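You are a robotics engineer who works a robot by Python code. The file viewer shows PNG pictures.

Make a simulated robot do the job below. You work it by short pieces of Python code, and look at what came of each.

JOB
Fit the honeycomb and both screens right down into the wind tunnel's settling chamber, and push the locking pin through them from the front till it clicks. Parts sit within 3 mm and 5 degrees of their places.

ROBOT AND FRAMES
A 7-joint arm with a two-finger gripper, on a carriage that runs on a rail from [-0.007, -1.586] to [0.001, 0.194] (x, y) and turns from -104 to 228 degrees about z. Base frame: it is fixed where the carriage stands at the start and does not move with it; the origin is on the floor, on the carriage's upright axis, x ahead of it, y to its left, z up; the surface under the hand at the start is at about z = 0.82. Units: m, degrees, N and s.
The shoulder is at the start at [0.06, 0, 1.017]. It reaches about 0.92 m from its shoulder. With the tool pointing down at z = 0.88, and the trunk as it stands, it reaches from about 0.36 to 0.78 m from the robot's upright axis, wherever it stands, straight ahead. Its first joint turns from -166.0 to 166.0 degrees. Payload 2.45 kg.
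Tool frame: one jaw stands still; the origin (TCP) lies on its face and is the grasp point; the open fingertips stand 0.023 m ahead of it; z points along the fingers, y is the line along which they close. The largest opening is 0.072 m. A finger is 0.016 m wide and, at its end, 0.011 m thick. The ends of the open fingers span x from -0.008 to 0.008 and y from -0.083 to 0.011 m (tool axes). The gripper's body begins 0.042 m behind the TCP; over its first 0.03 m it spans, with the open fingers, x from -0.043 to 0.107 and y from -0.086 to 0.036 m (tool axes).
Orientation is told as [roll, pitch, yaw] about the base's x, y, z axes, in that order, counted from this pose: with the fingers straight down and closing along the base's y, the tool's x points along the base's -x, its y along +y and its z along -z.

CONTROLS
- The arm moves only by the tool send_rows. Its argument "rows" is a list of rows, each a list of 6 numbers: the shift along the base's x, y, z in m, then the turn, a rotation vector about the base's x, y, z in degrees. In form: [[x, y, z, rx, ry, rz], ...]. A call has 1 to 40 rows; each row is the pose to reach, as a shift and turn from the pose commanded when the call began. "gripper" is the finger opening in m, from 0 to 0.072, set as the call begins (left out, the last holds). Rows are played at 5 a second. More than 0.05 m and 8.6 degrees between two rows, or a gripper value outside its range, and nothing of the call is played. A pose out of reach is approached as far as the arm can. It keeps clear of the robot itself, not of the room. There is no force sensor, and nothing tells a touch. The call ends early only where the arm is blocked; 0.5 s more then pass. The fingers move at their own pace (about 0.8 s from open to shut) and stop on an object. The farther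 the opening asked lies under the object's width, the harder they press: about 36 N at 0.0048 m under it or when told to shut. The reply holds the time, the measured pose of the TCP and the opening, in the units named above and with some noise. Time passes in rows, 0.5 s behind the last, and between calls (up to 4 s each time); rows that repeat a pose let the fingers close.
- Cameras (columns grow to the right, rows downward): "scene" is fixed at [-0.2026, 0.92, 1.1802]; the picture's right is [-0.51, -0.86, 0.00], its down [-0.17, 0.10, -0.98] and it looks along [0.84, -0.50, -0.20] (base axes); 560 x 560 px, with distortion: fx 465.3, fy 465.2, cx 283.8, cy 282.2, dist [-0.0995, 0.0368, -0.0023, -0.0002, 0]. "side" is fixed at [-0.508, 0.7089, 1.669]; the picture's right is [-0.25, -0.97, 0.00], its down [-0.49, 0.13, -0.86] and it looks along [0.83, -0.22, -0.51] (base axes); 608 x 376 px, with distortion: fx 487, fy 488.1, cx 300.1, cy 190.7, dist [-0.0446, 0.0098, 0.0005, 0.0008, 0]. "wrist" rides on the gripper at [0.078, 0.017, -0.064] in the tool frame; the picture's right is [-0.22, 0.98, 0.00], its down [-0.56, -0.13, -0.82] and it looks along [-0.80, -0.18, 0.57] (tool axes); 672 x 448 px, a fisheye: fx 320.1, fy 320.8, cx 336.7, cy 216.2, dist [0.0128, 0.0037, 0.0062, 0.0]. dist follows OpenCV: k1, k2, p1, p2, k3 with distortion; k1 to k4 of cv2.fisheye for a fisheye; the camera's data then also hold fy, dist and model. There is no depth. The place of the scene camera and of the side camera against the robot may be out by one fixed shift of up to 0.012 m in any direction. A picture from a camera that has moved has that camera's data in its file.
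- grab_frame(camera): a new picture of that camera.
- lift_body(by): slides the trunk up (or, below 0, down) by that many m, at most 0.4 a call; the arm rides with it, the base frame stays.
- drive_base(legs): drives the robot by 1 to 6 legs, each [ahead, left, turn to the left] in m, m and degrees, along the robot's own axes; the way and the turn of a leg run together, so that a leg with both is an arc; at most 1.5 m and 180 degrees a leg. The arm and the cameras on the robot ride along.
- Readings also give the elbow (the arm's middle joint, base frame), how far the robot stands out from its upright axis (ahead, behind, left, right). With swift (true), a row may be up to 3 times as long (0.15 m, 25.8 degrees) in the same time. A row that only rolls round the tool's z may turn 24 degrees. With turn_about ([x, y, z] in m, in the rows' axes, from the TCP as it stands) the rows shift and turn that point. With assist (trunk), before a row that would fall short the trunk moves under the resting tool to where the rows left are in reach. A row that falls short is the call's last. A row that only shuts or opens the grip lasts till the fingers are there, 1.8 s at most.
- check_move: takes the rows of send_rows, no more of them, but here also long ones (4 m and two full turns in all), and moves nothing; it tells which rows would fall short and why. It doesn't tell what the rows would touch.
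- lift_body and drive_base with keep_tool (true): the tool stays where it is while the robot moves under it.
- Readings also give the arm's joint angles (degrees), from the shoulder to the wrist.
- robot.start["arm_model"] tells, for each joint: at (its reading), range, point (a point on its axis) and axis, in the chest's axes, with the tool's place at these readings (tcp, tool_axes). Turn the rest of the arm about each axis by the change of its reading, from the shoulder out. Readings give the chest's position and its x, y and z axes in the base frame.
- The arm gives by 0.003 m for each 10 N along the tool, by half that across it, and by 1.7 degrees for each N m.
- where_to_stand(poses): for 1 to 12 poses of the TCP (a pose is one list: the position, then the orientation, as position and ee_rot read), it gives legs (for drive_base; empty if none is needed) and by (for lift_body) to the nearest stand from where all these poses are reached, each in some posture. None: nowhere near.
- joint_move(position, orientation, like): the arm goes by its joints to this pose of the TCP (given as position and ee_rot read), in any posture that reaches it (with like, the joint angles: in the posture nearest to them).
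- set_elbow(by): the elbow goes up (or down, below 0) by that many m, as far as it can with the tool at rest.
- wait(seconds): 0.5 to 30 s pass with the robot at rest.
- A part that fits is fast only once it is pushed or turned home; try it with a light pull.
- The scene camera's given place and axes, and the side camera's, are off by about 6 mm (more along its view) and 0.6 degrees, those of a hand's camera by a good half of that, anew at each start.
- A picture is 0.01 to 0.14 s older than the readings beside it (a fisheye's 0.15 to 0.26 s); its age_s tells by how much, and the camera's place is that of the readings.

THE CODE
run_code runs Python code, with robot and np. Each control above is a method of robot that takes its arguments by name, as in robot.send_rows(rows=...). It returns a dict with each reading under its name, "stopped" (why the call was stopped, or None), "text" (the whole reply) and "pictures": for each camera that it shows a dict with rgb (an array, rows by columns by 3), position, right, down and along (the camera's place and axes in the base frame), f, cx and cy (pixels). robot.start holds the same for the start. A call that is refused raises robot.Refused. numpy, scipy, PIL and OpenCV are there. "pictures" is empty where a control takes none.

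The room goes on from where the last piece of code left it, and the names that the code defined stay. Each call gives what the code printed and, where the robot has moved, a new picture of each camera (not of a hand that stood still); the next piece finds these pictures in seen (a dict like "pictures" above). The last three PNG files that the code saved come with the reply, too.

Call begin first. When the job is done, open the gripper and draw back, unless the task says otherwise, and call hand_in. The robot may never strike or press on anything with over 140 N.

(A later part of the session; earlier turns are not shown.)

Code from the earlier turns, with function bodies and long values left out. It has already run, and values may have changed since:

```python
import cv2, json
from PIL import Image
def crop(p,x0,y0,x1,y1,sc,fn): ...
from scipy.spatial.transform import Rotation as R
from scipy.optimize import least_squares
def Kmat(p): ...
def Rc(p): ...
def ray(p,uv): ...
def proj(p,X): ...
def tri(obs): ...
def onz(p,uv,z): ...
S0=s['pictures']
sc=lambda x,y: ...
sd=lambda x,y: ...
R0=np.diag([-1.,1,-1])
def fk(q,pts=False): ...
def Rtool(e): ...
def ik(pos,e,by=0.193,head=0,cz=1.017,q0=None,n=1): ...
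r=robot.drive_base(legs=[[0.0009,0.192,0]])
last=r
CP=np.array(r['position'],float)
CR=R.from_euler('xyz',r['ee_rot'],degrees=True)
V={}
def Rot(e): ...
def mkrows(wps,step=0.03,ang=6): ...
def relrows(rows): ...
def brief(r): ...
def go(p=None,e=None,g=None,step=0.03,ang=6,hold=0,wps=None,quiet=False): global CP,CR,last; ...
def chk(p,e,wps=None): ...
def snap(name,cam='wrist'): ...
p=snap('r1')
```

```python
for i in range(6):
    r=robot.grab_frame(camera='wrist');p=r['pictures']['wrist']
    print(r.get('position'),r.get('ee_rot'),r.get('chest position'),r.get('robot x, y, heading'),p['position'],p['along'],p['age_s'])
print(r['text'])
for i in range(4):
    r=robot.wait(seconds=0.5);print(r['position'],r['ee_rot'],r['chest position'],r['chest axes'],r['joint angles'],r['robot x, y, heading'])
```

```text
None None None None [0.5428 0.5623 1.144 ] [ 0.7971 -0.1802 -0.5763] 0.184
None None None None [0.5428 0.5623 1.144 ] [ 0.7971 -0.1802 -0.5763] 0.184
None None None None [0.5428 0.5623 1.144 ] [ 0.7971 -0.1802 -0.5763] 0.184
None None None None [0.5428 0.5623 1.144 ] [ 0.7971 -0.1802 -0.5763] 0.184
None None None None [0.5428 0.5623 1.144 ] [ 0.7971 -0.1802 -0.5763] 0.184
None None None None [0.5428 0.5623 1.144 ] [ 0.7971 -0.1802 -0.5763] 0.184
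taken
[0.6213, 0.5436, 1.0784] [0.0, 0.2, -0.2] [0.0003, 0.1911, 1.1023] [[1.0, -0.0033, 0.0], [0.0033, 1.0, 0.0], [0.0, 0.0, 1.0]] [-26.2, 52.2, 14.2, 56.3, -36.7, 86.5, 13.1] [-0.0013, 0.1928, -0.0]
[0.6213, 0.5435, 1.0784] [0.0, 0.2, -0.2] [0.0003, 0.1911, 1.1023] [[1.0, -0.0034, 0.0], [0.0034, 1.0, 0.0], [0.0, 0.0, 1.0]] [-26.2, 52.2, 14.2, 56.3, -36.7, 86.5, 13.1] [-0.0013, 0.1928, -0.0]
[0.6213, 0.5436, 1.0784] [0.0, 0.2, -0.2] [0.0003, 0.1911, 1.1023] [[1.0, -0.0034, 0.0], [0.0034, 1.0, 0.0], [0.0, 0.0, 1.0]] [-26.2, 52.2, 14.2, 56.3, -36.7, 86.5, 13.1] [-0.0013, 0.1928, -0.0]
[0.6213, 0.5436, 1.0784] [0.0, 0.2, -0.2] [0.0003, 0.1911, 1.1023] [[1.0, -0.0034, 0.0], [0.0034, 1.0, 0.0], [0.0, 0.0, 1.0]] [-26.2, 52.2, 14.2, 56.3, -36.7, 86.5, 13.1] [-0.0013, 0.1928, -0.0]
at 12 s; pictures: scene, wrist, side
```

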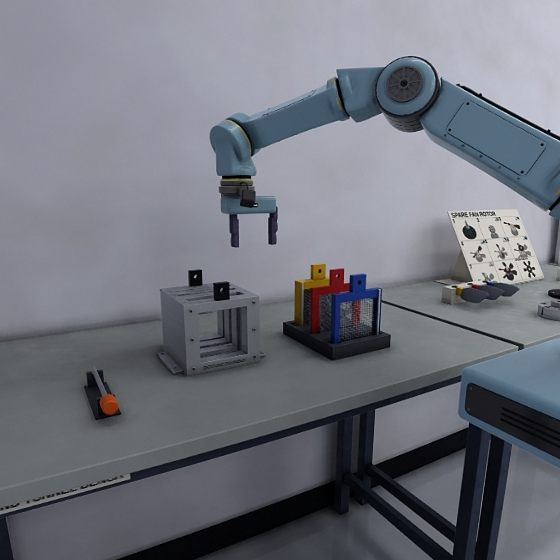

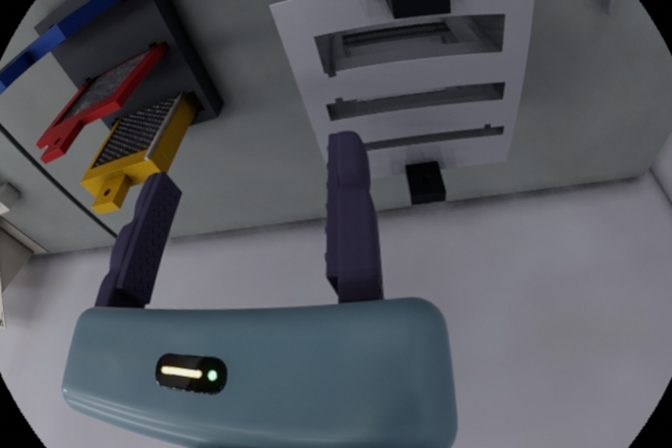

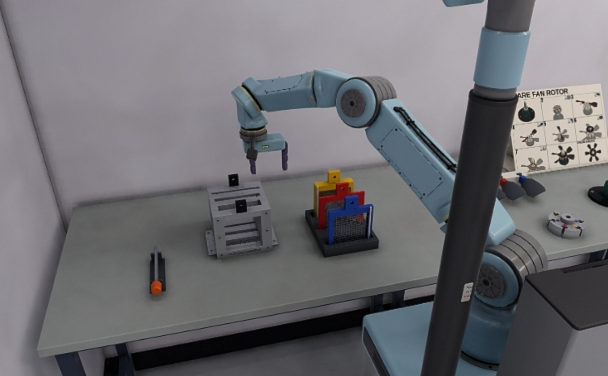

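```python
CAMT=np.array([0.078,0.017,-0.064])
LOG={}
def snap(name,cam='wrist'):
    p=robot.grab_frame(camera=cam)['pictures'][cam];V[name]=p
    p['cp']=CP.copy();p['cr']=CR;p['mp']=np.array(last['position']);p['mr']=Rot(last['ee_rot']);p['q']=last['joint angles'];p['g']=last['grip_width']
    return p
def camrep(n):
    p=V[n];Rt=p['cr'].as_matrix()@R0;Rm=p['mr'].as_matrix()@R0
    print(n,'cam in cmd tool',(Rt.T@(p['position']-p['cp'])*1000).round(1),'in meas tool',(Rm.T@(p['position']-p['mp'])*1000).round(1),'meas-cmd',((p['mp']-p['cp'])*1000).round(1),'rot',R.from_matrix(Rt.T@Rc(p)).as_rotvec(degrees=True).round(2),R.from_matrix(Rm.T@Rc(p)).as_rotvec(degrees=True).round(2))
snap('c1');camrep('c1')
for n,p,e in [('c2',[0.57,0.53,1.09],[0,20,0]),('c3',[0.56,0.60,1.07],[0,10,0]),('c4',[0.50,0.55,1.08],[0,10,0]),('c5',[0.58,0.56,1.10],[0,10,60]),('c6',[0.58,0.60,1.09],[0,10,-50])]:
    go(p,e,hold=3);snap(n);camrep(n)
def mosaic(names,fn,cols=2):
    ims=[V[n]['rgb'] for n in names]
    while len(ims)%cols: ims.append(np.zeros_like(ims[0]))
    Image.fromarray(np.vstack([np.hstack(ims[i:i+cols]) for i in range(0,len(ims),cols)])).save(fn)
mosaic(['c2','c3','c4','c5'],'a.png')
```

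```text
c1 cam in cmd tool [ 77.4  22.1 -64. ] in meas tool [ 79.3  18.1 -65.2] meas-cmd [ 1.5  3.6 -1.6] rot [-38.95 -48.62  93.86] [-39.35 -48.67  93.67]
t 13.6 pos [0.5719, 0.5331, 1.0876] rot [0.1, 19.8, -0.2] g 0.0718 q [-24.3, 53.3, 16.2, 54.7, -36.2, 108.5, 1.4] stop None | cmd [0.57 0.53 1.09] [ 0. 20.  0.]
c2 cam in cmd tool [ 76.9  23.2 -62.1] in meas tool [ 79.3  20.  -63.9] meas-cmd [ 1.9  3.1 -2.4] rot [-39.4  -48.96  93.88] [-39.17 -48.86  93.67]
t 14.9 pos [0.5623, 0.5997, 1.0673] rot [0.1, 9.8, -0.1] g 0.0718 q [-31.6, 54.6, 14.9, 54.2, -34.5, 95.4, 13.6] stop None | cmd [0.56 0.6  1.07] [ 0. 10.  0.]
c3 cam in cmd tool [ 76.7  18.2 -60.7] in meas tool [ 79.3  18.5 -63.2] meas-cmd [ 2.3 -0.3 -2.7] rot [-39.26 -48.82  93.75] [-39.03 -48.72  93.65]
t 16.2 pos [0.5025, 0.5513, 1.0742] rot [0.1, 9.8, -0.1] g 0.0718 q [-26.6, 41.8, 18.6, 79.6, -28.9, 79.9, 21.5] stop None | cmd [0.5  0.55 1.08] [ 0. 10.  0.]
c4 cam in cmd tool [ 76.1  20.  -59.4] in meas tool [ 79.3  18.7 -64.9] meas-cmd [ 2.5  1.3 -5.8] rot [-39.34 -48.75  93.84] [-39.11 -48.65  93.73]
t 18.9 pos [0.5812, 0.5619, 1.0989] rot [-0.1, 9.9, 59.7] g 0.0718 q [-28.2, 53.5, 21.5, 52.1, -53.2, 105.0, -47.3] stop None | cmd [0.58 0.56 1.1 ] [ 0. 10. 60.]
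c5 cam in cmd tool [ 75.6  18.  -64.3] in meas tool [ 78.   17.6 -65.1] meas-cmd [ 1.2  1.9 -1.1] rot [-39.12 -48.74  93.81] [-39.17 -48.49  93.59]
t 23.4 pos [0.5815, 0.6011, 1.0896] rot [0.0, 9.9, -50.1] g 0.0718 q [-31.8, 52.0, 9.5, 54.7, -23.5, 88.4, 61.0] stop None | cmd [0.58 0.6  1.09] [ -0.  10. -50.]
c6 cam in cmd tool [ 80.5  20.  -63.3] in meas tool [ 80.7  18.  -63.8] meas-cmd [ 1.5  1.1 -0.4] rot [-39.19 -49.02  93.69] [-39.13 -48.91  93.61]
at 23 s; pictures: scene, wrist, side, a.png
```

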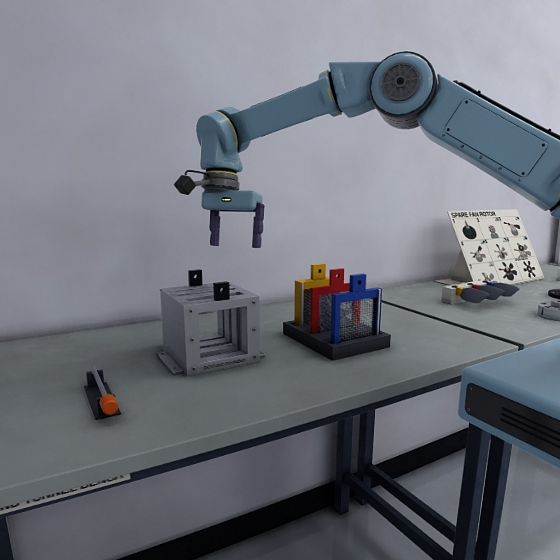

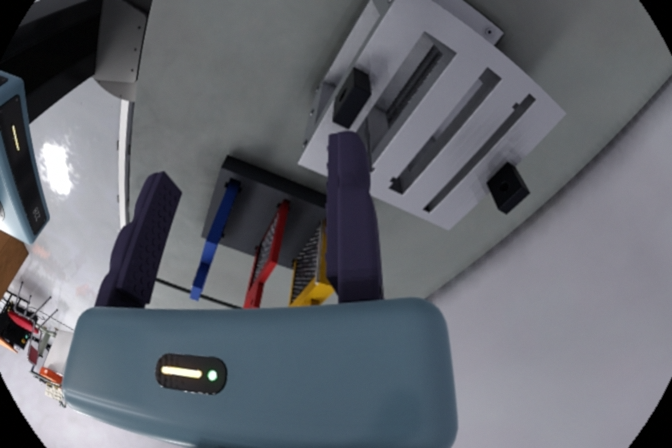

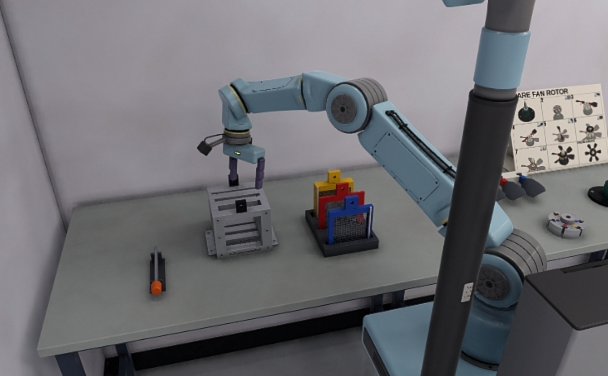

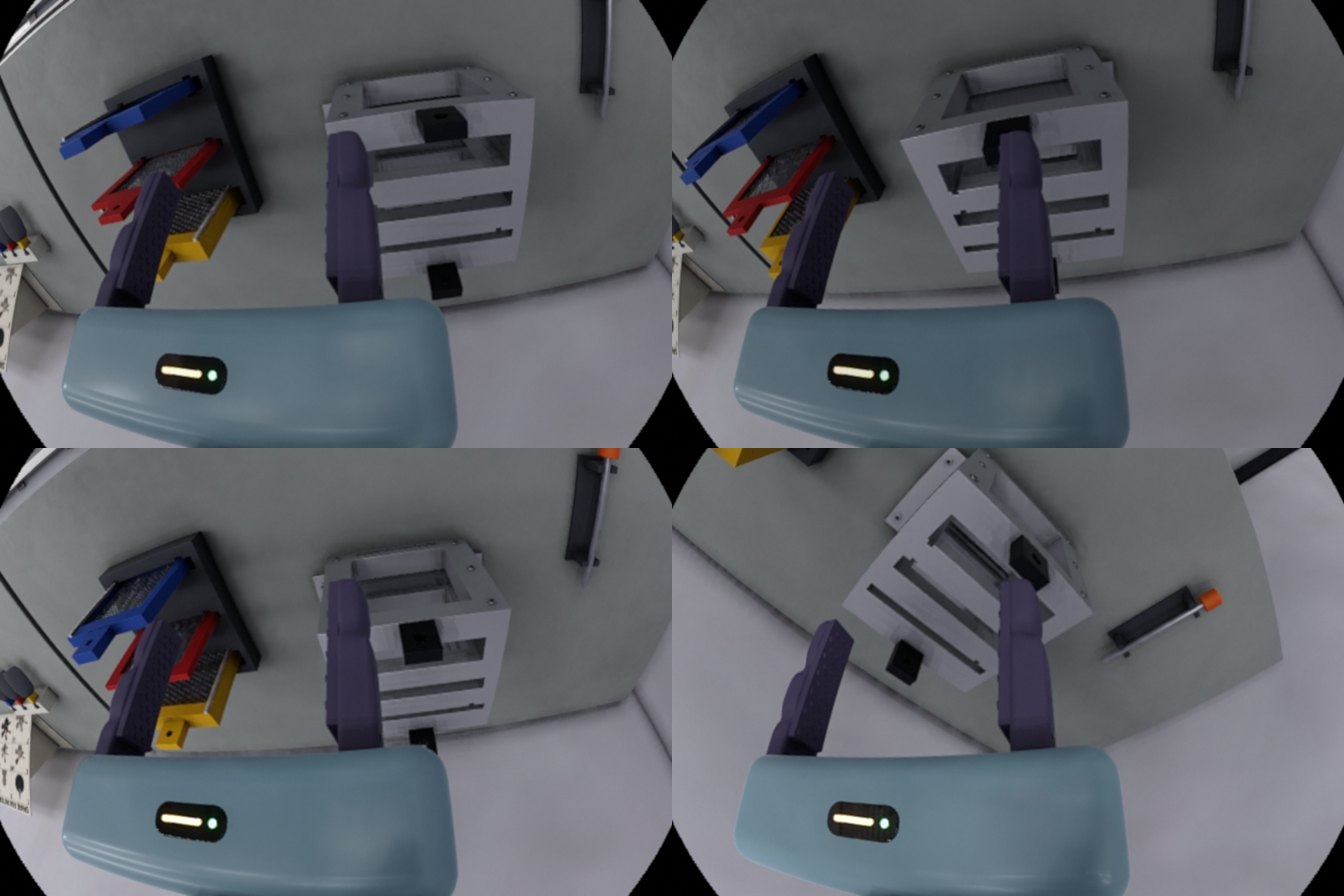

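```python
obs={'FL':[('c2',(534,98)),('c3',(456,101)),('c4',(511,161)),('c5',(421,165))],
'FR':[('c1',(270,6)),('c3',(229,140)),('c5',(290,21)),('c6',(299,163))],
'BL':[('c1',(507,162)),('c2',(517,260)),('c3',(451,255)),('c5',(294,243)),('c6',(565,114))],
'BR':[('c3',(294,272)),('c5',(170,156)),('c6',(449,229))]}
for k,o in obs.items(): print(k,*tri([(V[n],uv) for n,uv in o]))
def rect(p,o,ax,ay,w,h,res):
    u,v=np.meshgrid(np.arange(w),np.arange(h))
    X=np.array(o)+u[...,None]*res*np.array(ax)+v[...,None]*res*np.array(ay)
    uv=proj(p,X.reshape(-1,3)).reshape(h,w,2).astype(np.float32)
    return cv2.remap(p['rgb'],uv[...,0],uv[...,1],cv2.INTER_CUBIC)
def gam(im,g=0.7): return (255*(im/255.)**g).astype(np.uint8)
```

```text
FL [0.5884 0.6682 0.9609] [1.1, 1.1, 0.3, 2.5]
FR [0.5869 0.5162 0.9637] [2.3, 1.1, 1.4, 0.7]
BL [0.744  0.6674 0.963 ] [2.0, 1.0, 1.3, 0.8, 1.3]
BR [0.7443 0.5143 0.962 ] [2.1, 2.0, 1.2]
at 23 s; pictures: none, as the robot has not moved
```

```python
ims=[]
for n in ['c1','c2','c3','c4','c5','c6']:
    im=gam(rect(V[n],[0.76,0.68,0.962],[0,-1,0],[-1,0,0],450,470,0.0004)).copy()
    cv2.putText(im,n,(5,20),0,0.7,(255,255,0),2)
    ims.append(im)
Image.fromarray(np.vstack([np.hstack(ims[:3]),np.hstack(ims[3:])])).save('a.png')
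```

```text
at 23 s; pictures: a.png
```

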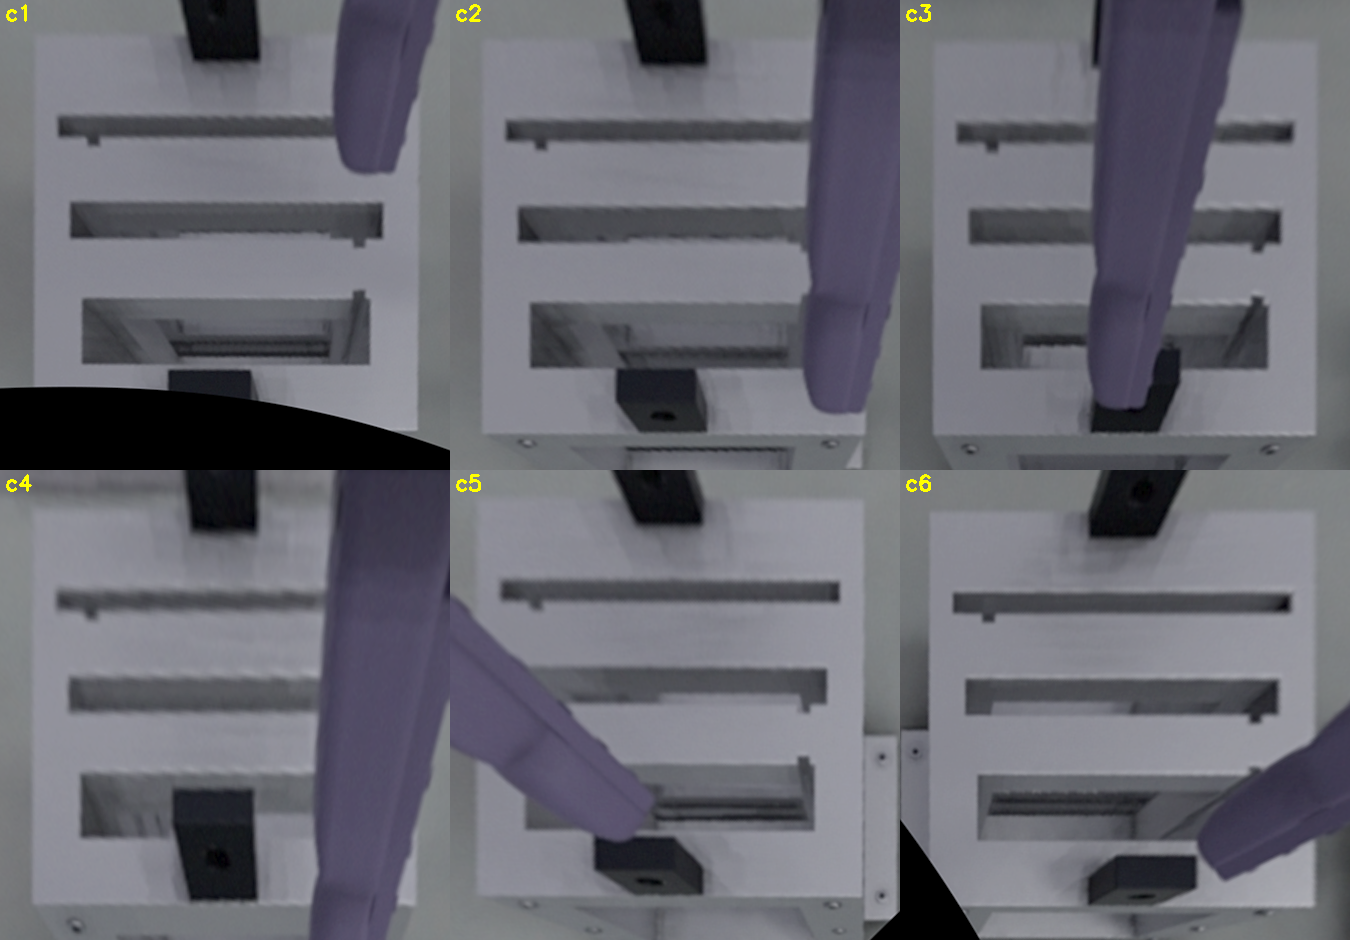

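```python
from scipy.ndimage import map_coordinates, gaussian_filter
# mask of gripper in wrist image (open)
def gmask(open_=True):
    m=np.zeros((448,672),np.uint8)
    cv2.fillPoly(m,[np.array([(322,128),(366,126),(376,190),(388,296),(440,296),(465,448),(55,448),(55,380),(75,302),(320,302)])],1)
    if open_: cv2.fillPoly(m,[np.array([(146,168),(168,166),(187,190),(155,310),(88,310),(112,230)])],1)
    return m
GM=gmask()
def adj(p,d):
    q=dict(p);Rm=Rc(p)@R.from_rotvec(d[3:]).as_matrix()
    q['position']=np.array(p['position'])+Rc(p)@d[:3];q['right'],q['down'],q['along']=Rm.T
    return q
def chamber_pts(c):
    # local frame: origin = centre of top face ; returns transform
    Rz=R.from_euler('z',c['yaw']).as_matrix();o=np.array([c['x'],c['y'],c['z']])
    return lambda P:(np.array(P,float)@Rz.T+o)
CH=dict(x=0.666,y=0.5905,z=0.962,yaw=0.0,hx=0.079,hy=0.0765,
 x1=-0.038,t1=0.013,w1=0.0575,x2=0.0055,t2=0.007,w2=0.0625,x3=0.043,t3=0.004,w3=0.0675)
def ch_edges(c):
    E=[]
    def rc(x,t,w,sg,tag):
        # (a,b,outward normal, sign: +1 if brighter outward)
        m=0.012 if sg>0 else 0.004
        E.append(([x-t,-w+m,0],[x-t,w-m,0],[-1,0,0],sg,14,tag))
        E.append(([x+t,-w+m,0],[x+t,w-m,0],[1,0,0],sg,14,tag))
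        mm=min(0.002,t*0.4)
        n=12 if sg<0 else max(3,int(t*600))
        E.append(([x-t+mm,-w,0],[x+t-mm,-w,0],[0,-1,0],sg,n,tag))
        E.append(([x-t+mm,w,0],[x+t-mm,w,0],[0,1,0],sg,n,tag))
    rc(0,c['hx'],c['hy'],-1,'o')
    for i in '123': rc(c['x'+i],c['t'+i],c['w'+i],1,i)
    T=chamber_pts(c);P=[];Tn=[];N=[];S=[]
    for a,b,nn,sg,n,tag in E:
        a=np.array(a,float);b=np.array(b,float)
        for f in np.linspace(0,1,n):
            x=a+(b-a)*f;P.append(x);Tn.append(x+(b-a)/np.linalg.norm(b-a)*0.001);N.append(x+np.array(nn)*0.001);S.append(sg)
    return T(P),T(Tn),T(N),np.array(S)
def gray(p): return gaussian_filter(p['rgb'].astype(float).mean(2),0.5)
def find_edges(p,P,Tn,N,S,rng=3,mask=None,img=None,thr=3):
    g=gray(p) if img is None else img
    u=proj(p,P);t=proj(p,Tn)-u;t/=np.linalg.norm(t,axis=1)[:,None]
    n=np.c_[-t[:,1],t[:,0]];n*=np.sign(np.sum(n*(proj(p,N)-u),1))[:,None]
    ss=np.arange(-rng-1,rng+1.01,0.25);prof=0
    for k in (-1.5,-.75,0,.75,1.5):
        xy=u[:,None,:]+n[:,None,:]*ss[None,:,None]+t[:,None,:]*k
        prof=prof+map_coordinates(g,[xy[...,1],xy[...,0]],order=1,mode='nearest')/5
    d=(prof[:,4:]-prof[:,:-4]);s2=ss[2:-2]
    d=np.where(S[:,None]==0,np.abs(d),d*S[:,None])
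    j=d.argmax(1);ok=(j>1)&(j<len(s2)-2)&(d.max(1)>thr)
    off=np.zeros(len(u))
    for i in np.where(ok)[0]:
        lo,hi=max(0,j[i]-4),min(len(s2),j[i]+5);w=np.clip(d[i,lo:hi]-0.5*d[i,j[i]],0,None);off[i]=(w*s2[lo:hi]).sum()/w.sum()
    H,W=g.shape
    ok&=(u[:,0]>4)&(u[:,0]<W-5)&(u[:,1]>4)&(u[:,1]<H-5)
    if mask is not None:
        ok&=mask[np.clip(u[:,1].astype(int),0,H-1),np.clip(u[:,0].astype(int),0,W-1)]==0
    return u+n*off[:,None],n,ok
def darkmask(p):
    g=p['rgb'].astype(float).mean(2);return cv2.dilate((g<32).astype(np.uint8),np.ones((7,7),np.uint8))
def fitview(p,c,d0=None,mask=None,rngs=(6,4,2,2),sp=0.004,sr=0.01):
    d=np.zeros(6) if d0 is None else d0.copy();P,Tn,N,S=ch_edges(c)
    for rng in rngs:
        e,n,ok=find_edges(adj(p,d),P,Tn,N,S,rng,mask)
        f=lambda x:np.r_[np.sum((proj(adj(p,x),P[ok])-e[ok])*n[ok],1),x[:3]/sp*0.3,x[3:]/sr*0.3]
        r=least_squares(f,d,loss='soft_l1' if rng>2 else 'cauchy',f_scale=0.4,x_scale=0.001);d=r.x
    return d,np.median(np.abs(r.fun)),ok.sum()
def draw(p,P,fn=None,box=None,sc=3,pts=None,g=0.7):
    x0,y0,x1,y1=box or (0,0,p['rgb'].shape[1],p['rgb'].shape[0])
    im=cv2.resize(gam(p['rgb'][y0:y1,x0:x1],g),None,fx=sc,fy=sc,interpolation=cv2.INTER_CUBIC)
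    if P is not None:
      for u in proj(p,P):
        cv2.circle(im,(int(round((u[0]-x0+.5)*sc-.5)),int(round((u[1]-y0+.5)*sc-.5))),1,(0,255,0),-1)
    if fn: Image.fromarray(im).save(fn)
    return im
D={}
for n in ['c1','c2','c3','c4','c5','c6']:
    m=GM|darkmask(V[n]);V[n]['mask']=m
    d,md,k=fitview(V[n],CH,mask=m);D[n]=d;print(n,(d[:3]*1000).round(1),np.degrees(d[3:]).round(2),md.round(2),k)
draw(adj(V['c6'],D['c6']),ch_edges(CH)[0],'a.png',(280,0,600,250),4);
```

```text
c1 [0.1 1.1 2.1] [ 0.47  0.36 -0.1 ] 0.15 106
c2 [-4.5  7.5 -1.1] [ 1.22  0.52 -0.45] 0.28 106
c3 [-0.2  2.8  2. ] [ 0.3   0.21 -0.01] 0.15 85
c4 [0.3 2.7 2.7] [ 0.23  0.15 -0.25] 0.18 101
c5 [-2.4 -0.6  0.2] [0.37 0.57 0.  ] 0.22 107
c6 [3.7 1.2 2.8] [ 0.05 -0.26 -0.15] 0.17 117
at 23 s; pictures: a.png
```

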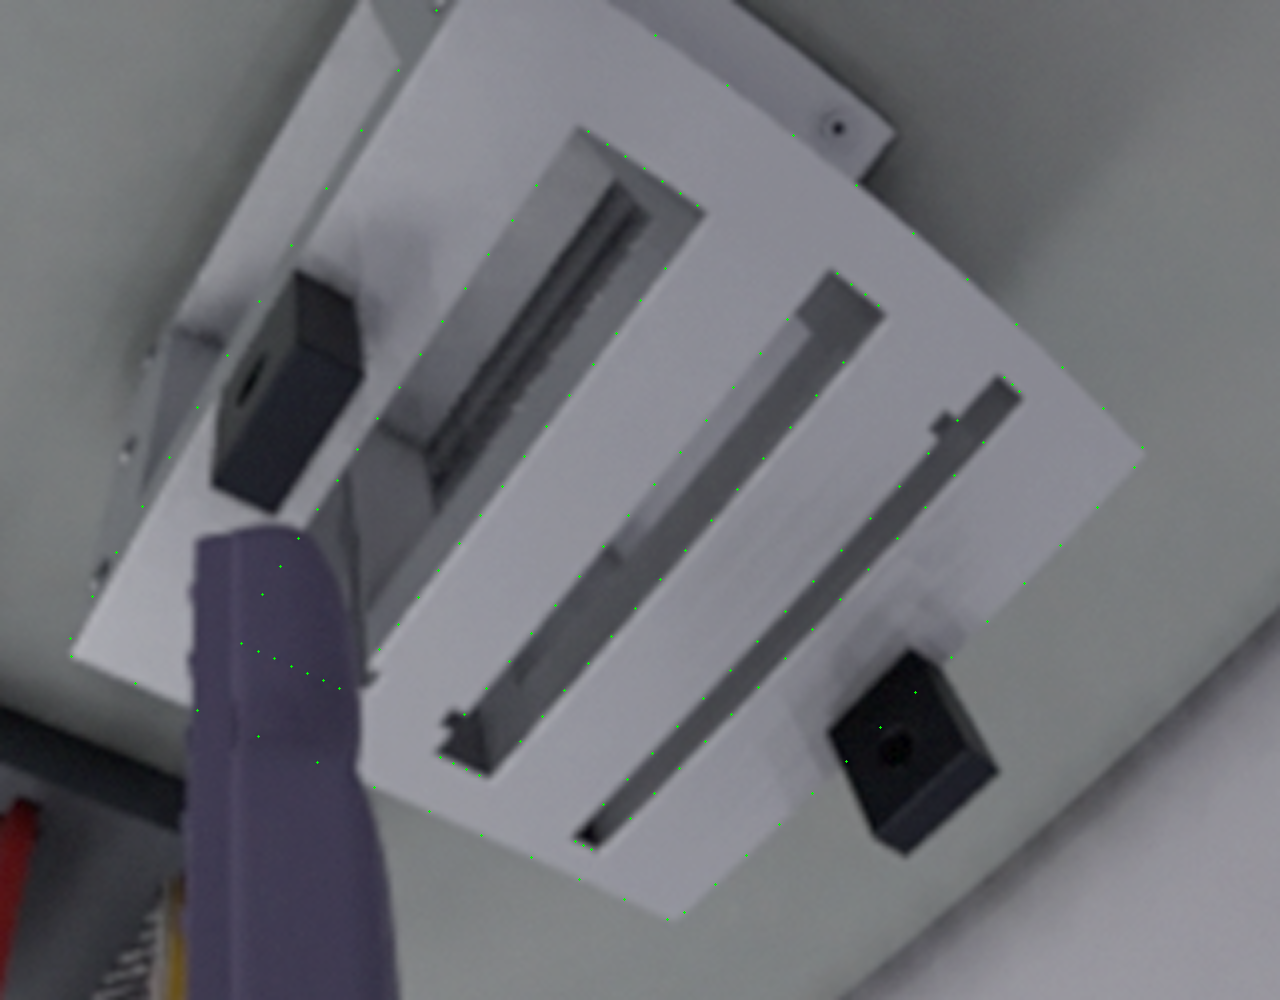

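```python
for n,p,e in [('c7',[0.60,0.61,1.08],[-10,0,0]),('c8',[0.62,0.56,1.08],[0,0,0]),('c9',[0.64,0.53,1.08],[0,0,45]),('c10',[0.66,0.53,1.08],[0,10,90]),('c11',[0.69,0.53,1.07],[0,10,135]),('c12',[0.69,0.56,1.07],[0,15,160])]:
    print(n,ik(p,e,by=0.191,cz=1.102,q0=last['joint angles']))
```

```text
c7 (np.float64(0.0), array([-39.,  62.,   4.,  35., -46., 109.,   6.]))
c8 (np.float64(0.0), array([-28.,  54.,  14.,  53., -37.,  89.,  13.]))
c9 (np.float64(0.0), array([-22.,  55.,  20.,  52., -43.,  90., -33.]))
c10 (np.float64(0.0), array([-29.,  63.,  11.,  33., -53., 110., -90.]))
c11 (np.float64(9.2), array([ -41.,   93., -147.,   40.,   67.,  153.,  172.]))
c12 (np.float64(0.0), array([ -50.,   84., -110.,   39.,   56.,  116.,  172.]))
at 23 s; pictures: none, as the robot has not moved
```

```python
for n,p,e in [('c7',[0.62,0.60,1.08],[0,0,-90]),('c8',[0.62,0.56,1.08],[0,0,0]),('c9',[0.64,0.53,1.08],[0,0,45]),('c10',[0.66,0.53,1.08],[0,10,90]),('c11',[0.66,0.53,1.075],[0,10,125])]:
    go(p,e,hold=3,ang=8);snap(n);camrep(n)
    m=GM|darkmask(V[n]);V[n]['mask']=m
    d,md,k=fitview(V[n],CH,mask=m,rngs=(9,6,4,2,2));D[n]=d;print(n,(d[:3]*1000).round(1),np.degrees(d[3:]).round(2),md.round(2),k)
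mosaic(['c7','c8','c9','c10'],'a.png')
```

```text
t 25.4 pos [0.6202, 0.6011, 1.0788] rot [0.3, 0.0, -90.1] g 0.0718 q [-38.0, 58.9, -4.8, 41.0, -25.0, 96.0, 95.8] stop None | cmd [0.62 0.6  1.08] [  0.   0. -90.]
c7 cam in cmd tool [ 80.5  17.3 -63. ] in meas tool [ 79.4  17.3 -64.1] meas-cmd [ 0.2  1.1 -1.2] rot [-39.28 -48.78  93.94] [-39.1  -48.96  93.69]
c7 [ 2.4 -0.5  3.5] [0.09 0.39 0.13] 0.17 68
t 28.4 pos [0.6197, 0.5603, 1.0792] rot [-0.1, 0.1, 0.0] g 0.0718 q [-28.1, 53.7, 13.7, 53.1, -37.3, 88.3, 13.3] stop None | cmd [0.62 0.56 1.08] [0. 0. 0.]
c8 cam in cmd tool [ 79.4  18.4 -63.9] in meas tool [ 79.2  18.  -64.6] meas-cmd [-0.3  0.3 -0.8] rot [-39.14 -48.76  93.68] [-39.29 -48.75  93.71]
c8 [1.  0.9 1.9] [0.41 0.37 0.02] 0.12 104
t 30.3 pos [0.6387, 0.5317, 1.0795] rot [0.1, 0.0, 44.7] g 0.0718 q [-22.6, 54.8, 20.5, 52.2, -43.6, 90.0, -32.4] stop None | cmd [0.64 0.53 1.08] [ 0.  0. 45.]
c9 cam in cmd tool [ 76.   20.7 -64.7] in meas tool [ 76.4  18.3 -65.2] meas-cmd [-1.3  1.7 -0.5] rot [-38.98 -48.77  93.95] [-39.01 -48.7   93.63]
c9 [-1.8 -1.1  1. ] [0.34 0.76 0.16] 0.18 119
t 32.2 pos [0.6603, 0.531, 1.0797] rot [-0.1, 10.0, 89.6] g 0.0718 q [-27.8, 63.6, 16.8, 32.6, -59.1, 110.8, -88.8] stop None | cmd [0.66 0.53 1.08] [-0. 10. 90.]
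c10 cam in cmd tool [ 75.8  17.1 -64.1] in meas tool [ 76.9  16.8 -64.2] meas-cmd [ 0.3  1.  -0.3] rot [-38.94 -49.    93.88] [-39.09 -48.79  93.54]
c10 [-0.  -4.   0.7] [-0.41  0.7   0.23] 0.21 105
t 33.9 pos [0.6596, 0.5309, 1.0748] rot [0.0, 10.2, 124.8] g 0.0718 q [-23.6, 59.0, 25.5, 45.8, -61.4, 96.1, -110.3] stop None | cmd [0.66  0.53  1.075] [ -0.  10. 125.]
c11 cam in cmd tool [ 77.2  15.9 -64.3] in meas tool [ 78.5  15.9 -64. ] meas-cmd [-0.4  0.9 -0.2] rot [-39.07 -48.57  93.99] [-39.28 -48.65  93.75]
c11 [ 2.9 -3.6  0.7] [-0.66  0.26 -0.16] 0.24 100
at 34 s; pictures: scene, wrist, side, a.png
```

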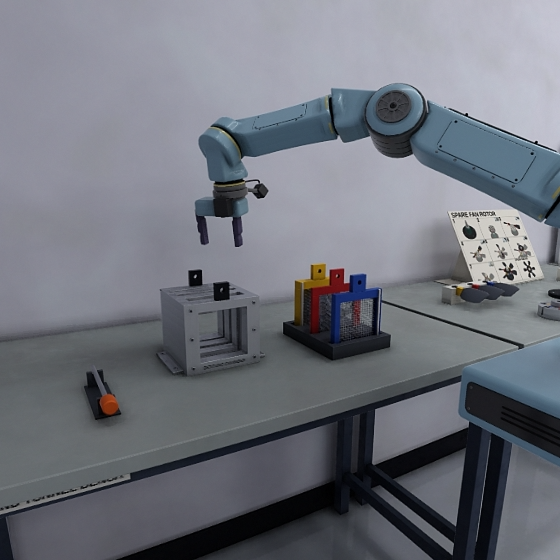

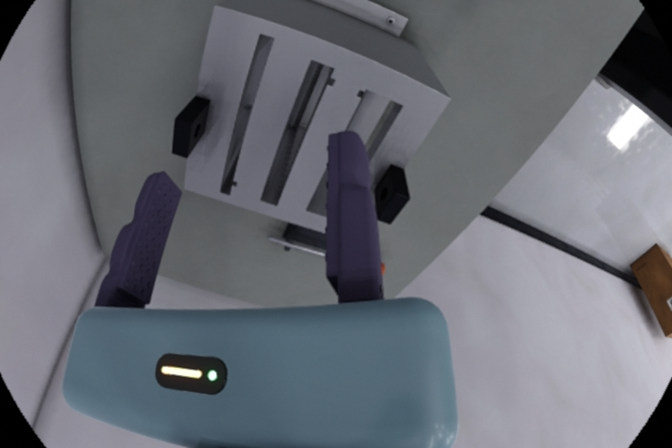

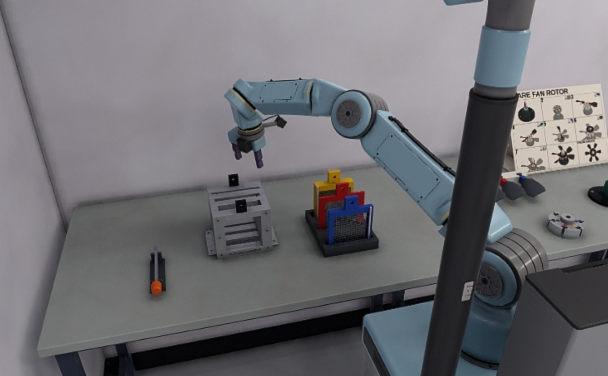

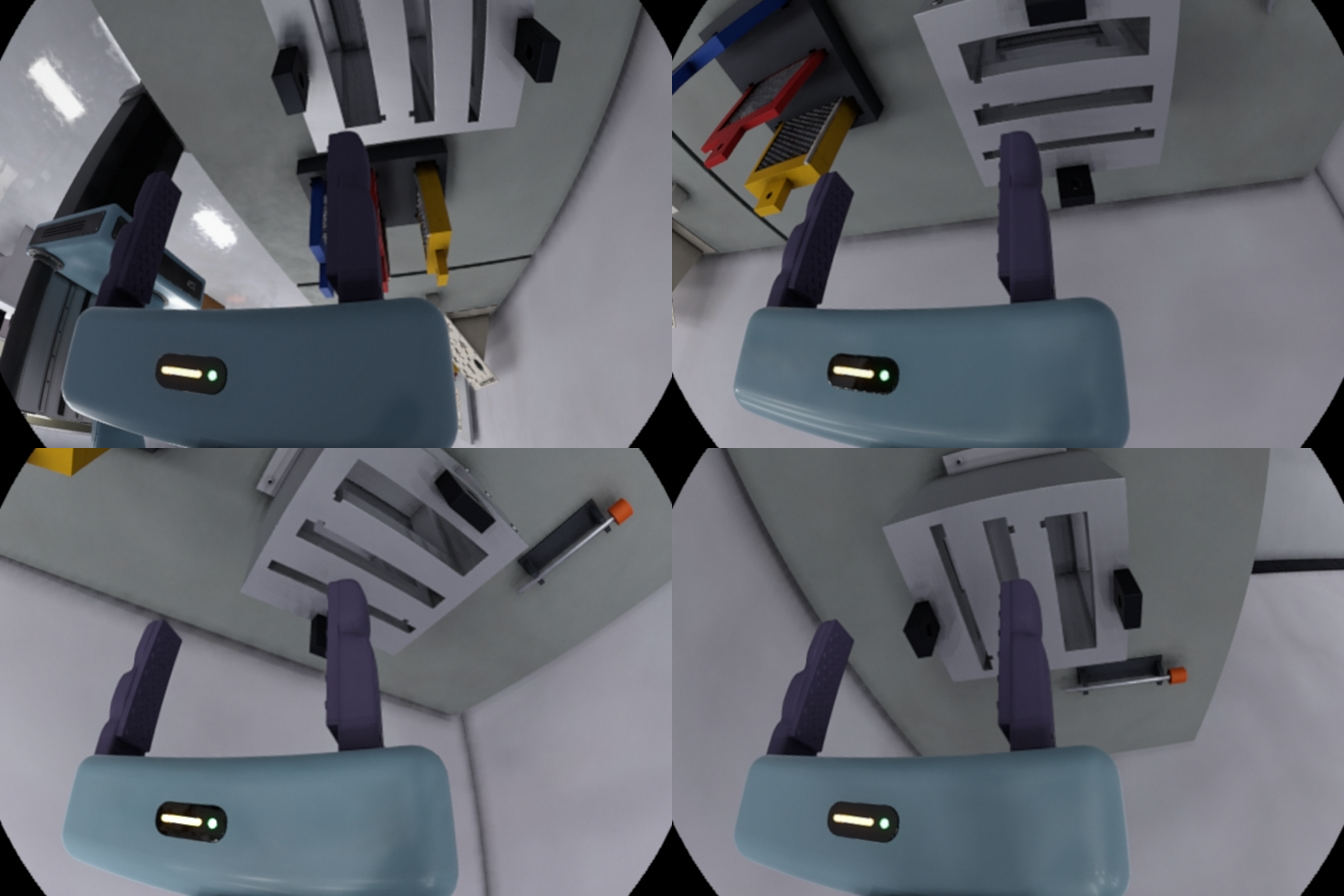

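```python
RCT=R.from_rotvec([-39.17,-48.75,93.67],degrees=True).as_matrix()
CAMT=np.array([0.0785,0.0175,-0.0643])
def camfrom(p,src):
    if src=='cam': return p
    pos,rr=(p['cp'],p['cr']) if src=='cmd' else (p['mp'],p['mr'])
    Rt=rr.as_matrix()@R0;q=dict(p);q['position']=pos+Rt@CAMT;q['right'],q['down'],q['along']=(Rt@RCT).T
    return q
names=['c%d'%i for i in range(1,12)]
keys=list(CH)
def BA(src,names,CH0,sp=0.001,sr=0.002,iters=2):
    c=dict(CH0);cams={n:adj(V[n],D[n]) for n in names}
    x=np.r_[[c[k] for k in keys],np.zeros(6),np.zeros(6*len(names))]
    for it in range(iters):
        P,Tn,N,S=ch_edges(c)
        ob={n:find_edges(cams[n],P,Tn,N,S,2,V[n]['mask']) for n in names}
        npts=len(P)
        def unpack(x):
            c=dict(zip(keys,x[:len(keys)]));m=x[len(keys):len(keys)+6];dv=x[len(keys)+6:].reshape(-1,6)
            return c,m,dv
        def f(x):
            c,m,dv=unpack(x);P=ch_edges(c)[0];out=[]
            for n,d in zip(names,dv):
                e,nn,ok=ob[n];r=np.sum((proj(adj(camfrom(V[n],src),m+d),P[ok])-e[ok])*nn[ok],1)
                r=r/0.4; out.append(np.sign(r)*np.sqrt(np.log1p(r*r)))
            out.append((dv/np.r_[[sp]*3,[sr]*3]).ravel());out.append(m/np.r_[[0.004]*3,[0.007]*3])
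            return np.concatenate(out)
        r=least_squares(f,x,x_scale=0.001,max_nfev=25);x=r.x;c,m,dv=unpack(x)
        cams={n:adj(camfrom(V[n],src),m+d) for n,d in zip(names,dv)}
    return c,m,dv,cams,r.cost
def ch_edges(c):
    E=[]
    def rc(x,t,w,sg,n):
        m=0.016 if sg>0 else 0.004
        E.append(([x-t,-w+m,0],[x-t,w-m,0],[-1,0,0],sg,14))
        E.append(([x+t,-w+m,0],[x+t,w-m,0],[1,0,0],sg,14))
        mm=0.002
        E.append(([x-t+mm,-w,0],[x+t-mm,-w,0],[0,-1,0],sg,n))
        E.append(([x-t+mm,w,0],[x+t-mm,w,0],[0,1,0],sg,n))
    rc(0,c['hx'],c['hy'],-1,12)
    for i,n in zip('123',(6,4,3)): rc(c['x'+i],c['t'+i],c['w'+i],1,n)
    return expand(E,chamber_pts(c))
def expand(E,T):
    P=[];Tn=[];N=[];S=[]
    for a,b,nn,sg,n in E:
        a=np.array(a,float);b=np.array(b,float)
        x=a+(b-a)*np.linspace(0,1,n)[:,None];P.append(x);Tn.append(x+(b-a)/np.linalg.norm(b-a)*0.001);N.append(x+np.array(nn)*0.001);S+=[sg]*n
    return T(np.vstack(P)),T(np.vstack(Tn)),T(np.vstack(N)),np.array(S)
import time
RES={}
for src in ['cam','meas','cmd']:
    t=time.time();c,m,dv,cams,cost=BA(src,names,CH);RES[src]=(c,m,dv,cams)
    print(src,round(cost),round(time.time()-t),{k:round(v*1000,1) for k,v in c.items()});print('mount',(m[:3]*1000).round(1),np.degrees(m[3:]).round(2))
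    for n,d in zip(names,dv): print('  ',n,(Rc(V[n])@d[:3]*1000).round(1),np.degrees(Rc(V[n])@d[3:]).round(2))
```

```text
cam 122 11 {'x': np.float64(667.5), 'y': np.float64(592.7), 'z': np.float64(961.7), 'yaw': np.float64(-6.1), 'hx': np.float64(80.2), 'hy': np.float64(78.1), 'x1': np.float64(-40.1), 't1': np.float64(13.5), 'w1': np.float64(58.6), 'x2': np.float64(4.9), 't2': np.float64(7.5), 'w2': np.float64(63.5), 'x3': np.float64(43.0), 't3': np.float64(4.4), 'w3': np.float64(68.7)}
mount [ 2.   1.4 -3.2] [0.16 0.04 0.19]
   c1 [ 0.  -0.1 -0.2] [-0.05 -0.02  0.01]
   c2 [ 0.1 -0.9  0.3] [-0.06 -0.03 -0.03]
   c3 [0.5 0.3 0.5] [ 0.04 -0.05 -0.03]
   c4 [-0.3 -0.3  0.1] [-0.05  0.03  0.  ]
   c5 [ 0.3 -0.6 -0.3] [-0.02  0.05  0.02]
   c6 [ 0.2 -0.1 -0.1] [ 0.    0.04 -0.11]
   c7 [0.2 0.7 0.2] [ 0.04  0.01 -0.03]
   c8 [ 0.2  1.1 -0.3] [ 0.04 -0.07  0.02]
   c9 [-0.1 -0.4 -0.8] [-0.    0.02  0.07]
   c10 [-0.4 -0.  -0.2] [-0.02  0.03  0.01]
   c11 [-0.8  0.4  0.7] [-0.02  0.03  0.07]
meas 126 11 {'x': np.float64(667.6), 'y': np.float64(591.1), 'z': np.float64(959.7), 'yaw': np.float64(-6.7), 'hx': np.float64(80.0), 'hy': np.float64(78.0), 'x1': np.float64(-40.1), 't1': np.float64(13.5), 'w1': np.float64(58.5), 'x2': np.float64(4.9), 't2': np.float64(7.5), 'w2': np.float64(63.4), 'x3': np.float64(43.0), 't3': np.float64(4.4), 'w3': np.float64(68.6)}
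mount [ 1.6 -0.3 -1.7] [0.18 0.02 0.19]
   c1 [-0.5 -0.2  0.8] [ 0.01 -0.08  0.03]
   c2 [0.3 0.1 0.1] [-0.03 -0.05 -0.03]
   c3 [ 0.2  0.  -0.5] [ 0.01  0.03 -0.02]
   c4 [-0.3 -0.1  0.4] [-0.02  0.05 -0.02]
   c5 [ 0.2 -0.8 -0.1] [-0.06  0.13  0.12]
   c6 [-0.1 -0.  -0.3] [-0.06  0.07 -0.11]
   c7 [ 0.2 -0.1  0. ] [ 0.    0.04 -0.12]
   c8 [-0.3  0.7  0. ] [ 0.08 -0.14 -0.03]
   c9 [ 0.6  0.2 -0.3] [-0.05 -0.    0.09]
   c10 [ 0.1  0.4 -0.5] [-0.03 -0.03  0.07]
   c11 [-0.4 -0.2  0.4] [-0.07  0.06 -0.  ]
cmd 139 11 {'x': np.float64(667.4), 'y': np.float64(590.5), 'z': np.float64(960.7), 'yaw': np.float64(-4.5), 'hx': np.float64(81.2), 'hy': np.float64(79.2), 'x1': np.float64(-40.6), 't1': np.float64(13.7), 'w1': np.float64(59.4), 'x2': np.float64(5.0), 't2': np.float64(7.6), 'w2': np.float64(64.4), 'x3': np.float64(43.6), 't3': np.float64(4.4), 'w3': np.float64(69.6)}
mount [ 1.8  0.9 -4.4] [0.22 0.   0.24]
   c1 [0.6 1.4 0.4] [0.   0.08 0.05]
   c2 [ 0.8  0.8 -0.1] [ 0.05 -0.08 -0.04]
   c3 [ 0.8 -1.  -1.9] [ 0.01 -0.06 -0.  ]
   c4 [-0.7 -0.6 -2.2] [-0.06  0.12 -0.  ]
   c5 [ 0.4 -0.3  0.4] [-0.01  0.05  0.06]
   c6 [-0.2  0.2  0.7] [-0.13  0.05 -0.04]
   c7 [-0.3  0.2  0.3] [-0.01 -0.02 -0.09]
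   c8 [-1.  -0.5  0.5] [-0.04 -0.06  0.12]
   c9 [-0.6  0.4  0.4] [ 0.03  0.05 -0.  ]
   c10 [ 0.6 -0.   0.3] [-0.   -0.06 -0.08]
   c11 [-0.4 -0.6  1.2] [-0.11  0.06 -0.  ]
at 34 s; pictures: none, as the robot has not moved
```

```python
CHF=RES['meas'][0];MM=RES['meas'][1];MC=RES['cam'][1]
def cam(n,src='meas'):
    p=V[n] if isinstance(n,str) else n
    return adj(camfrom(p,'meas'),MM) if (src=='meas' and 'mp' in p) else adj(p,MC)
for n,p,e in [('r4',[0.64,0.24,1.08],[0,20,90]),('r5',[0.60,0.22,1.08],[0,20,40]),('r6',[0.50,0.22,1.07],[0,15,0]),('r7',[0.58,0.33,1.08],[0,25,0]),('r8',[0.60,0.33,1.08],[0,25,-60])]:
    go(p,e,hold=3,ang=8);snap(n);camrep(n)
mosaic(['r4','r5','r6','r7'],'a.png')
```

```text
t 36.6 pos [0.6405, 0.2437, 1.0808] rot [-0.1, 19.8, 90.1] g 0.0718 q [-0.9, 41.6, 17.8, 80.5, -56.7, 81.0, -83.4] stop None | cmd [0.64 0.24 1.08] [ 0. 20. 90.]
r4 cam in cmd tool [ 74.4  17.6 -67.1] in meas tool [ 77.4  18.1 -65.4] meas-cmd [0.5 3.7 0.8] rot [-39.11 -49.05  93.39] [-39.   -48.84  93.58]
t 38.7 pos [0.5986, 0.2222, 1.0807] rot [-0.1, 20.0, 40.1] g 0.0718 q [-0.9, 40.8, 10.5, 80.8, -44.7, 92.1, -51.1] stop None | cmd [0.6  0.22 1.08] [-0. 20. 40.]
r5 cam in cmd tool [ 78.   22.  -63.9] in meas tool [ 78.1  19.4 -63.1] meas-cmd [-1.4  2.2  0.7] rot [-39.1 -48.9  93.7] [-39.16 -48.84  93.86]
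t 40.6 pos [0.5019, 0.2212, 1.0675] rot [0.1, 15.2, -0.1] g 0.0718 q [1.7, 28.8, 7.2, 105.0, -22.5, 72.4, -13.6] stop None | cmd [0.5  0.22 1.07] [-0. 15. -0.]
r6 cam in cmd tool [ 76.7  20.2 -65. ] in meas tool [ 79.5  19.  -66.6] meas-cmd [ 1.9  1.2 -2.5] rot [-38.94 -48.6   93.73] [-39.06 -48.79  93.53]
t 42.4 pos [0.5794, 0.3313, 1.0794] rot [0.0, 24.9, -0.1] g 0.0718 q [-8.6, 44.2, 8.8, 75.2, -31.4, 102.3, -15.8] stop None | cmd [0.58 0.33 1.08] [ 0. 25.  0.]
r7 cam in cmd tool [ 79.8  22.1 -62. ] in meas tool [ 79.4  20.7 -62.9] meas-cmd [-0.6  1.3 -0.6] rot [-39.19 -49.04  93.64] [-39.1  -48.96  93.55]
t 44.7 pos [0.5989, 0.3315, 1.0794] rot [0.0, 25.0, -60.2] g 0.0718 q [-7.7, 39.8, -0.2, 83.3, 1.5, 81.7, 32.6] stop None | cmd [0.6  0.33 1.08] [ -0.  25. -60.]
r8 cam in cmd tool [ 81.1  19.6 -63.3] in meas tool [ 79.8  19.7 -64.6] meas-cmd [-1.1  1.5 -0.6] rot [-39.02 -48.72  93.82] [-39.02 -48.7   93.61]
at 45 s; pictures: scene, wrist, side, a.png
```

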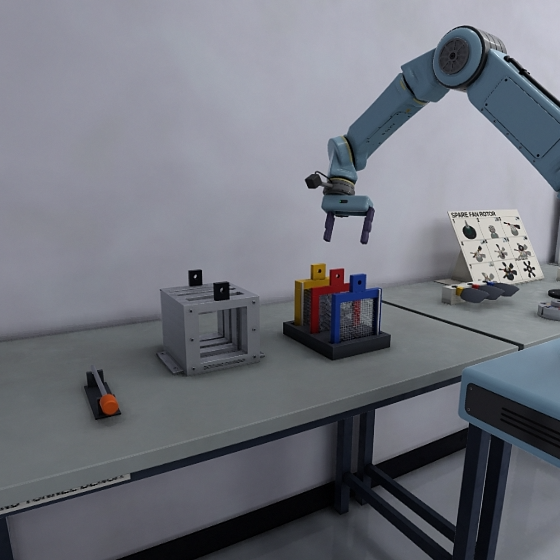

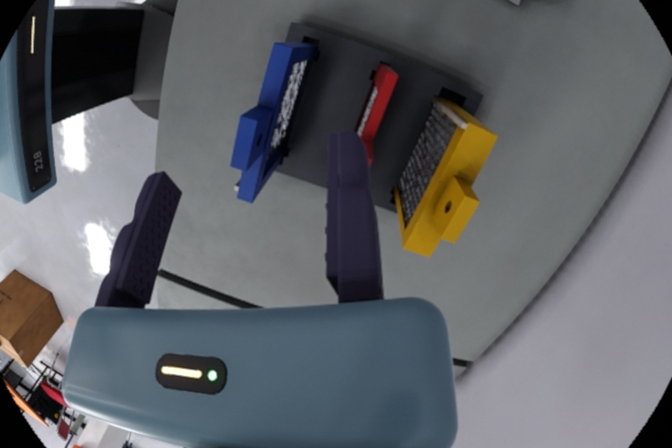

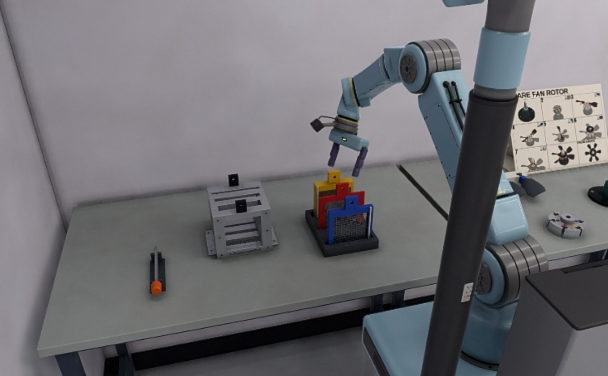

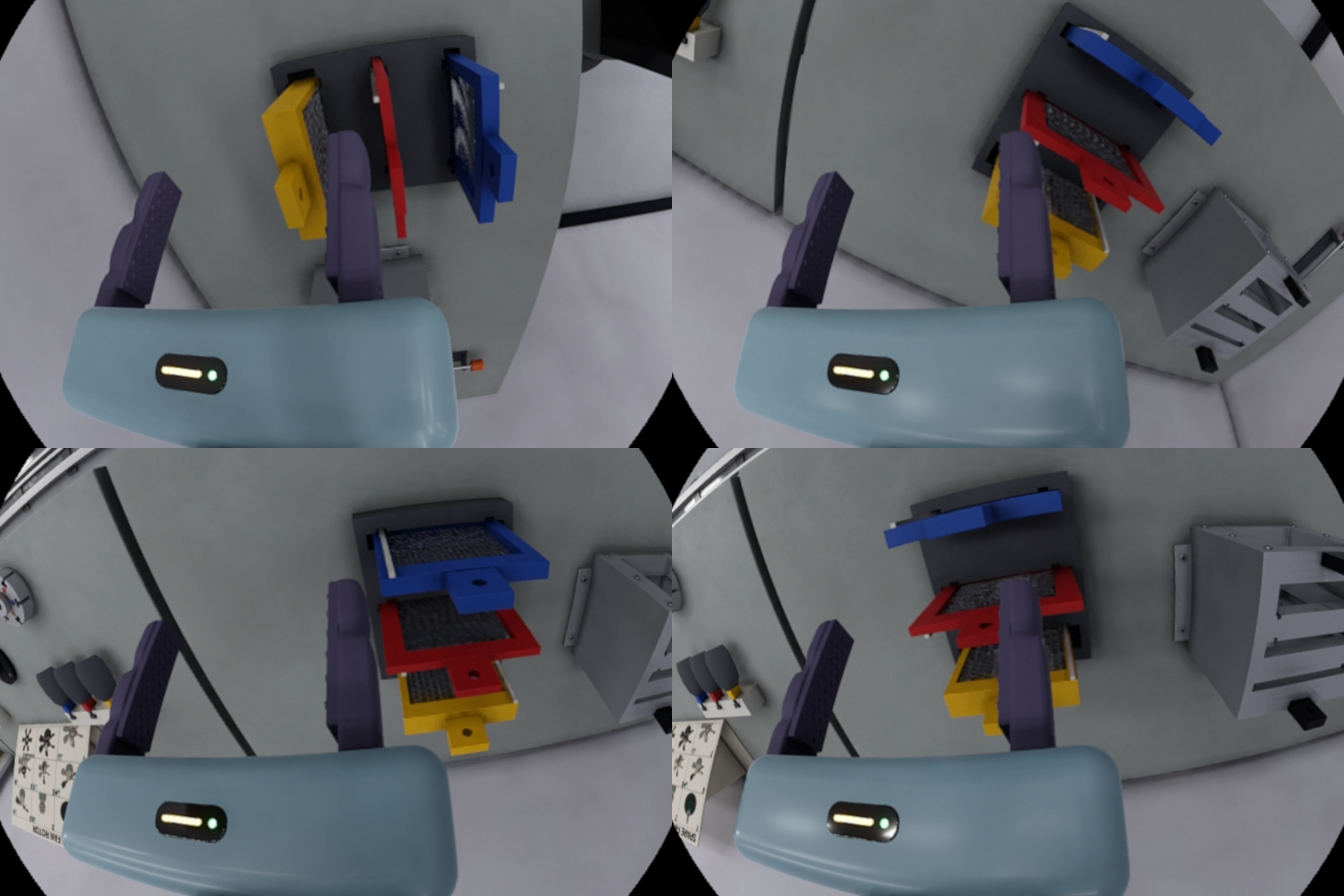

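```python
obs={'blue hole front':[('r6',(479,135)),('r1',(200+617/4,240/4)),('w1',(431,52))],
'red hole front':[('r6',(474,227)),('r7',(311,177)),('r2',(280+412/3,187/3)),('r1',(200+698/4,655/4))],
'yel hole front':[('r6',(467,285)),('r8',(447,208)),('r2',(280+446/3,484/3)),('r3',(200+432/3,280/3))],
'blue top back R':[('r1',(200+310/4,357/4)),('r7',(217,99)),('r4',(481,71))],
'yel top back L':[('r2',(280+640/3,478/3)),('r3',(200+683/3,272/3)),('r8',(497,135)),('r6',(516,271))],
'yel tab top back L':[('r2',(280+533/3,548/3)),('r3',(200+527/3,347/3)),('r6',(489,301)),('r8',(480,201))],
'yel tab top back R':[('r2',(280+388/3,567/3)),('r3',(200+362/3,375/3)),('r6',(452,306))],
'red top back L':[('r2',(280+683/3,174/3)),('r1',(200+1030/4,598/4)),('r6',(540,205))],
'red top back R':[('r2',(280+118/3,242/3)),('r1',(200+383/4,690/4)),('r6',(384,225))],
}
for k,o in obs.items(): print(k,*tri([(cam(n),uv) for n,uv in o]))
```

```text
blue hole front [0.5351 0.3022 0.9749] [1.1, 0.8, 1.9]
red hole front [0.6115 0.3008 0.9776] [0.7, 1.2, 0.6, 1.1]
yel hole front [0.684  0.3012 0.9779] [1.4, 1.5, 1.6, 1.5]
blue top back R [0.5469 0.2376 0.951 ] [1.3, 0.1, 1.2]
yel top back L [0.7018 0.3595 0.958 ] [1.4, 1.9, 1.4, 1.2]
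yel tab top back L [0.6959 0.3197 0.9919] [1.3, 1.6, 1.4, 1.2]
yel tab top back R [0.6991 0.2847 0.9883] [1.3, 1.6, 0.9]
red top back L [0.6207 0.3711 0.9533] [1.2, 0.6, 0.9]
red top back R [0.6214 0.2328 0.9493] [1.8, 0.4, 1.6]
at 45 s; pictures: none, as the robot has not moved
```

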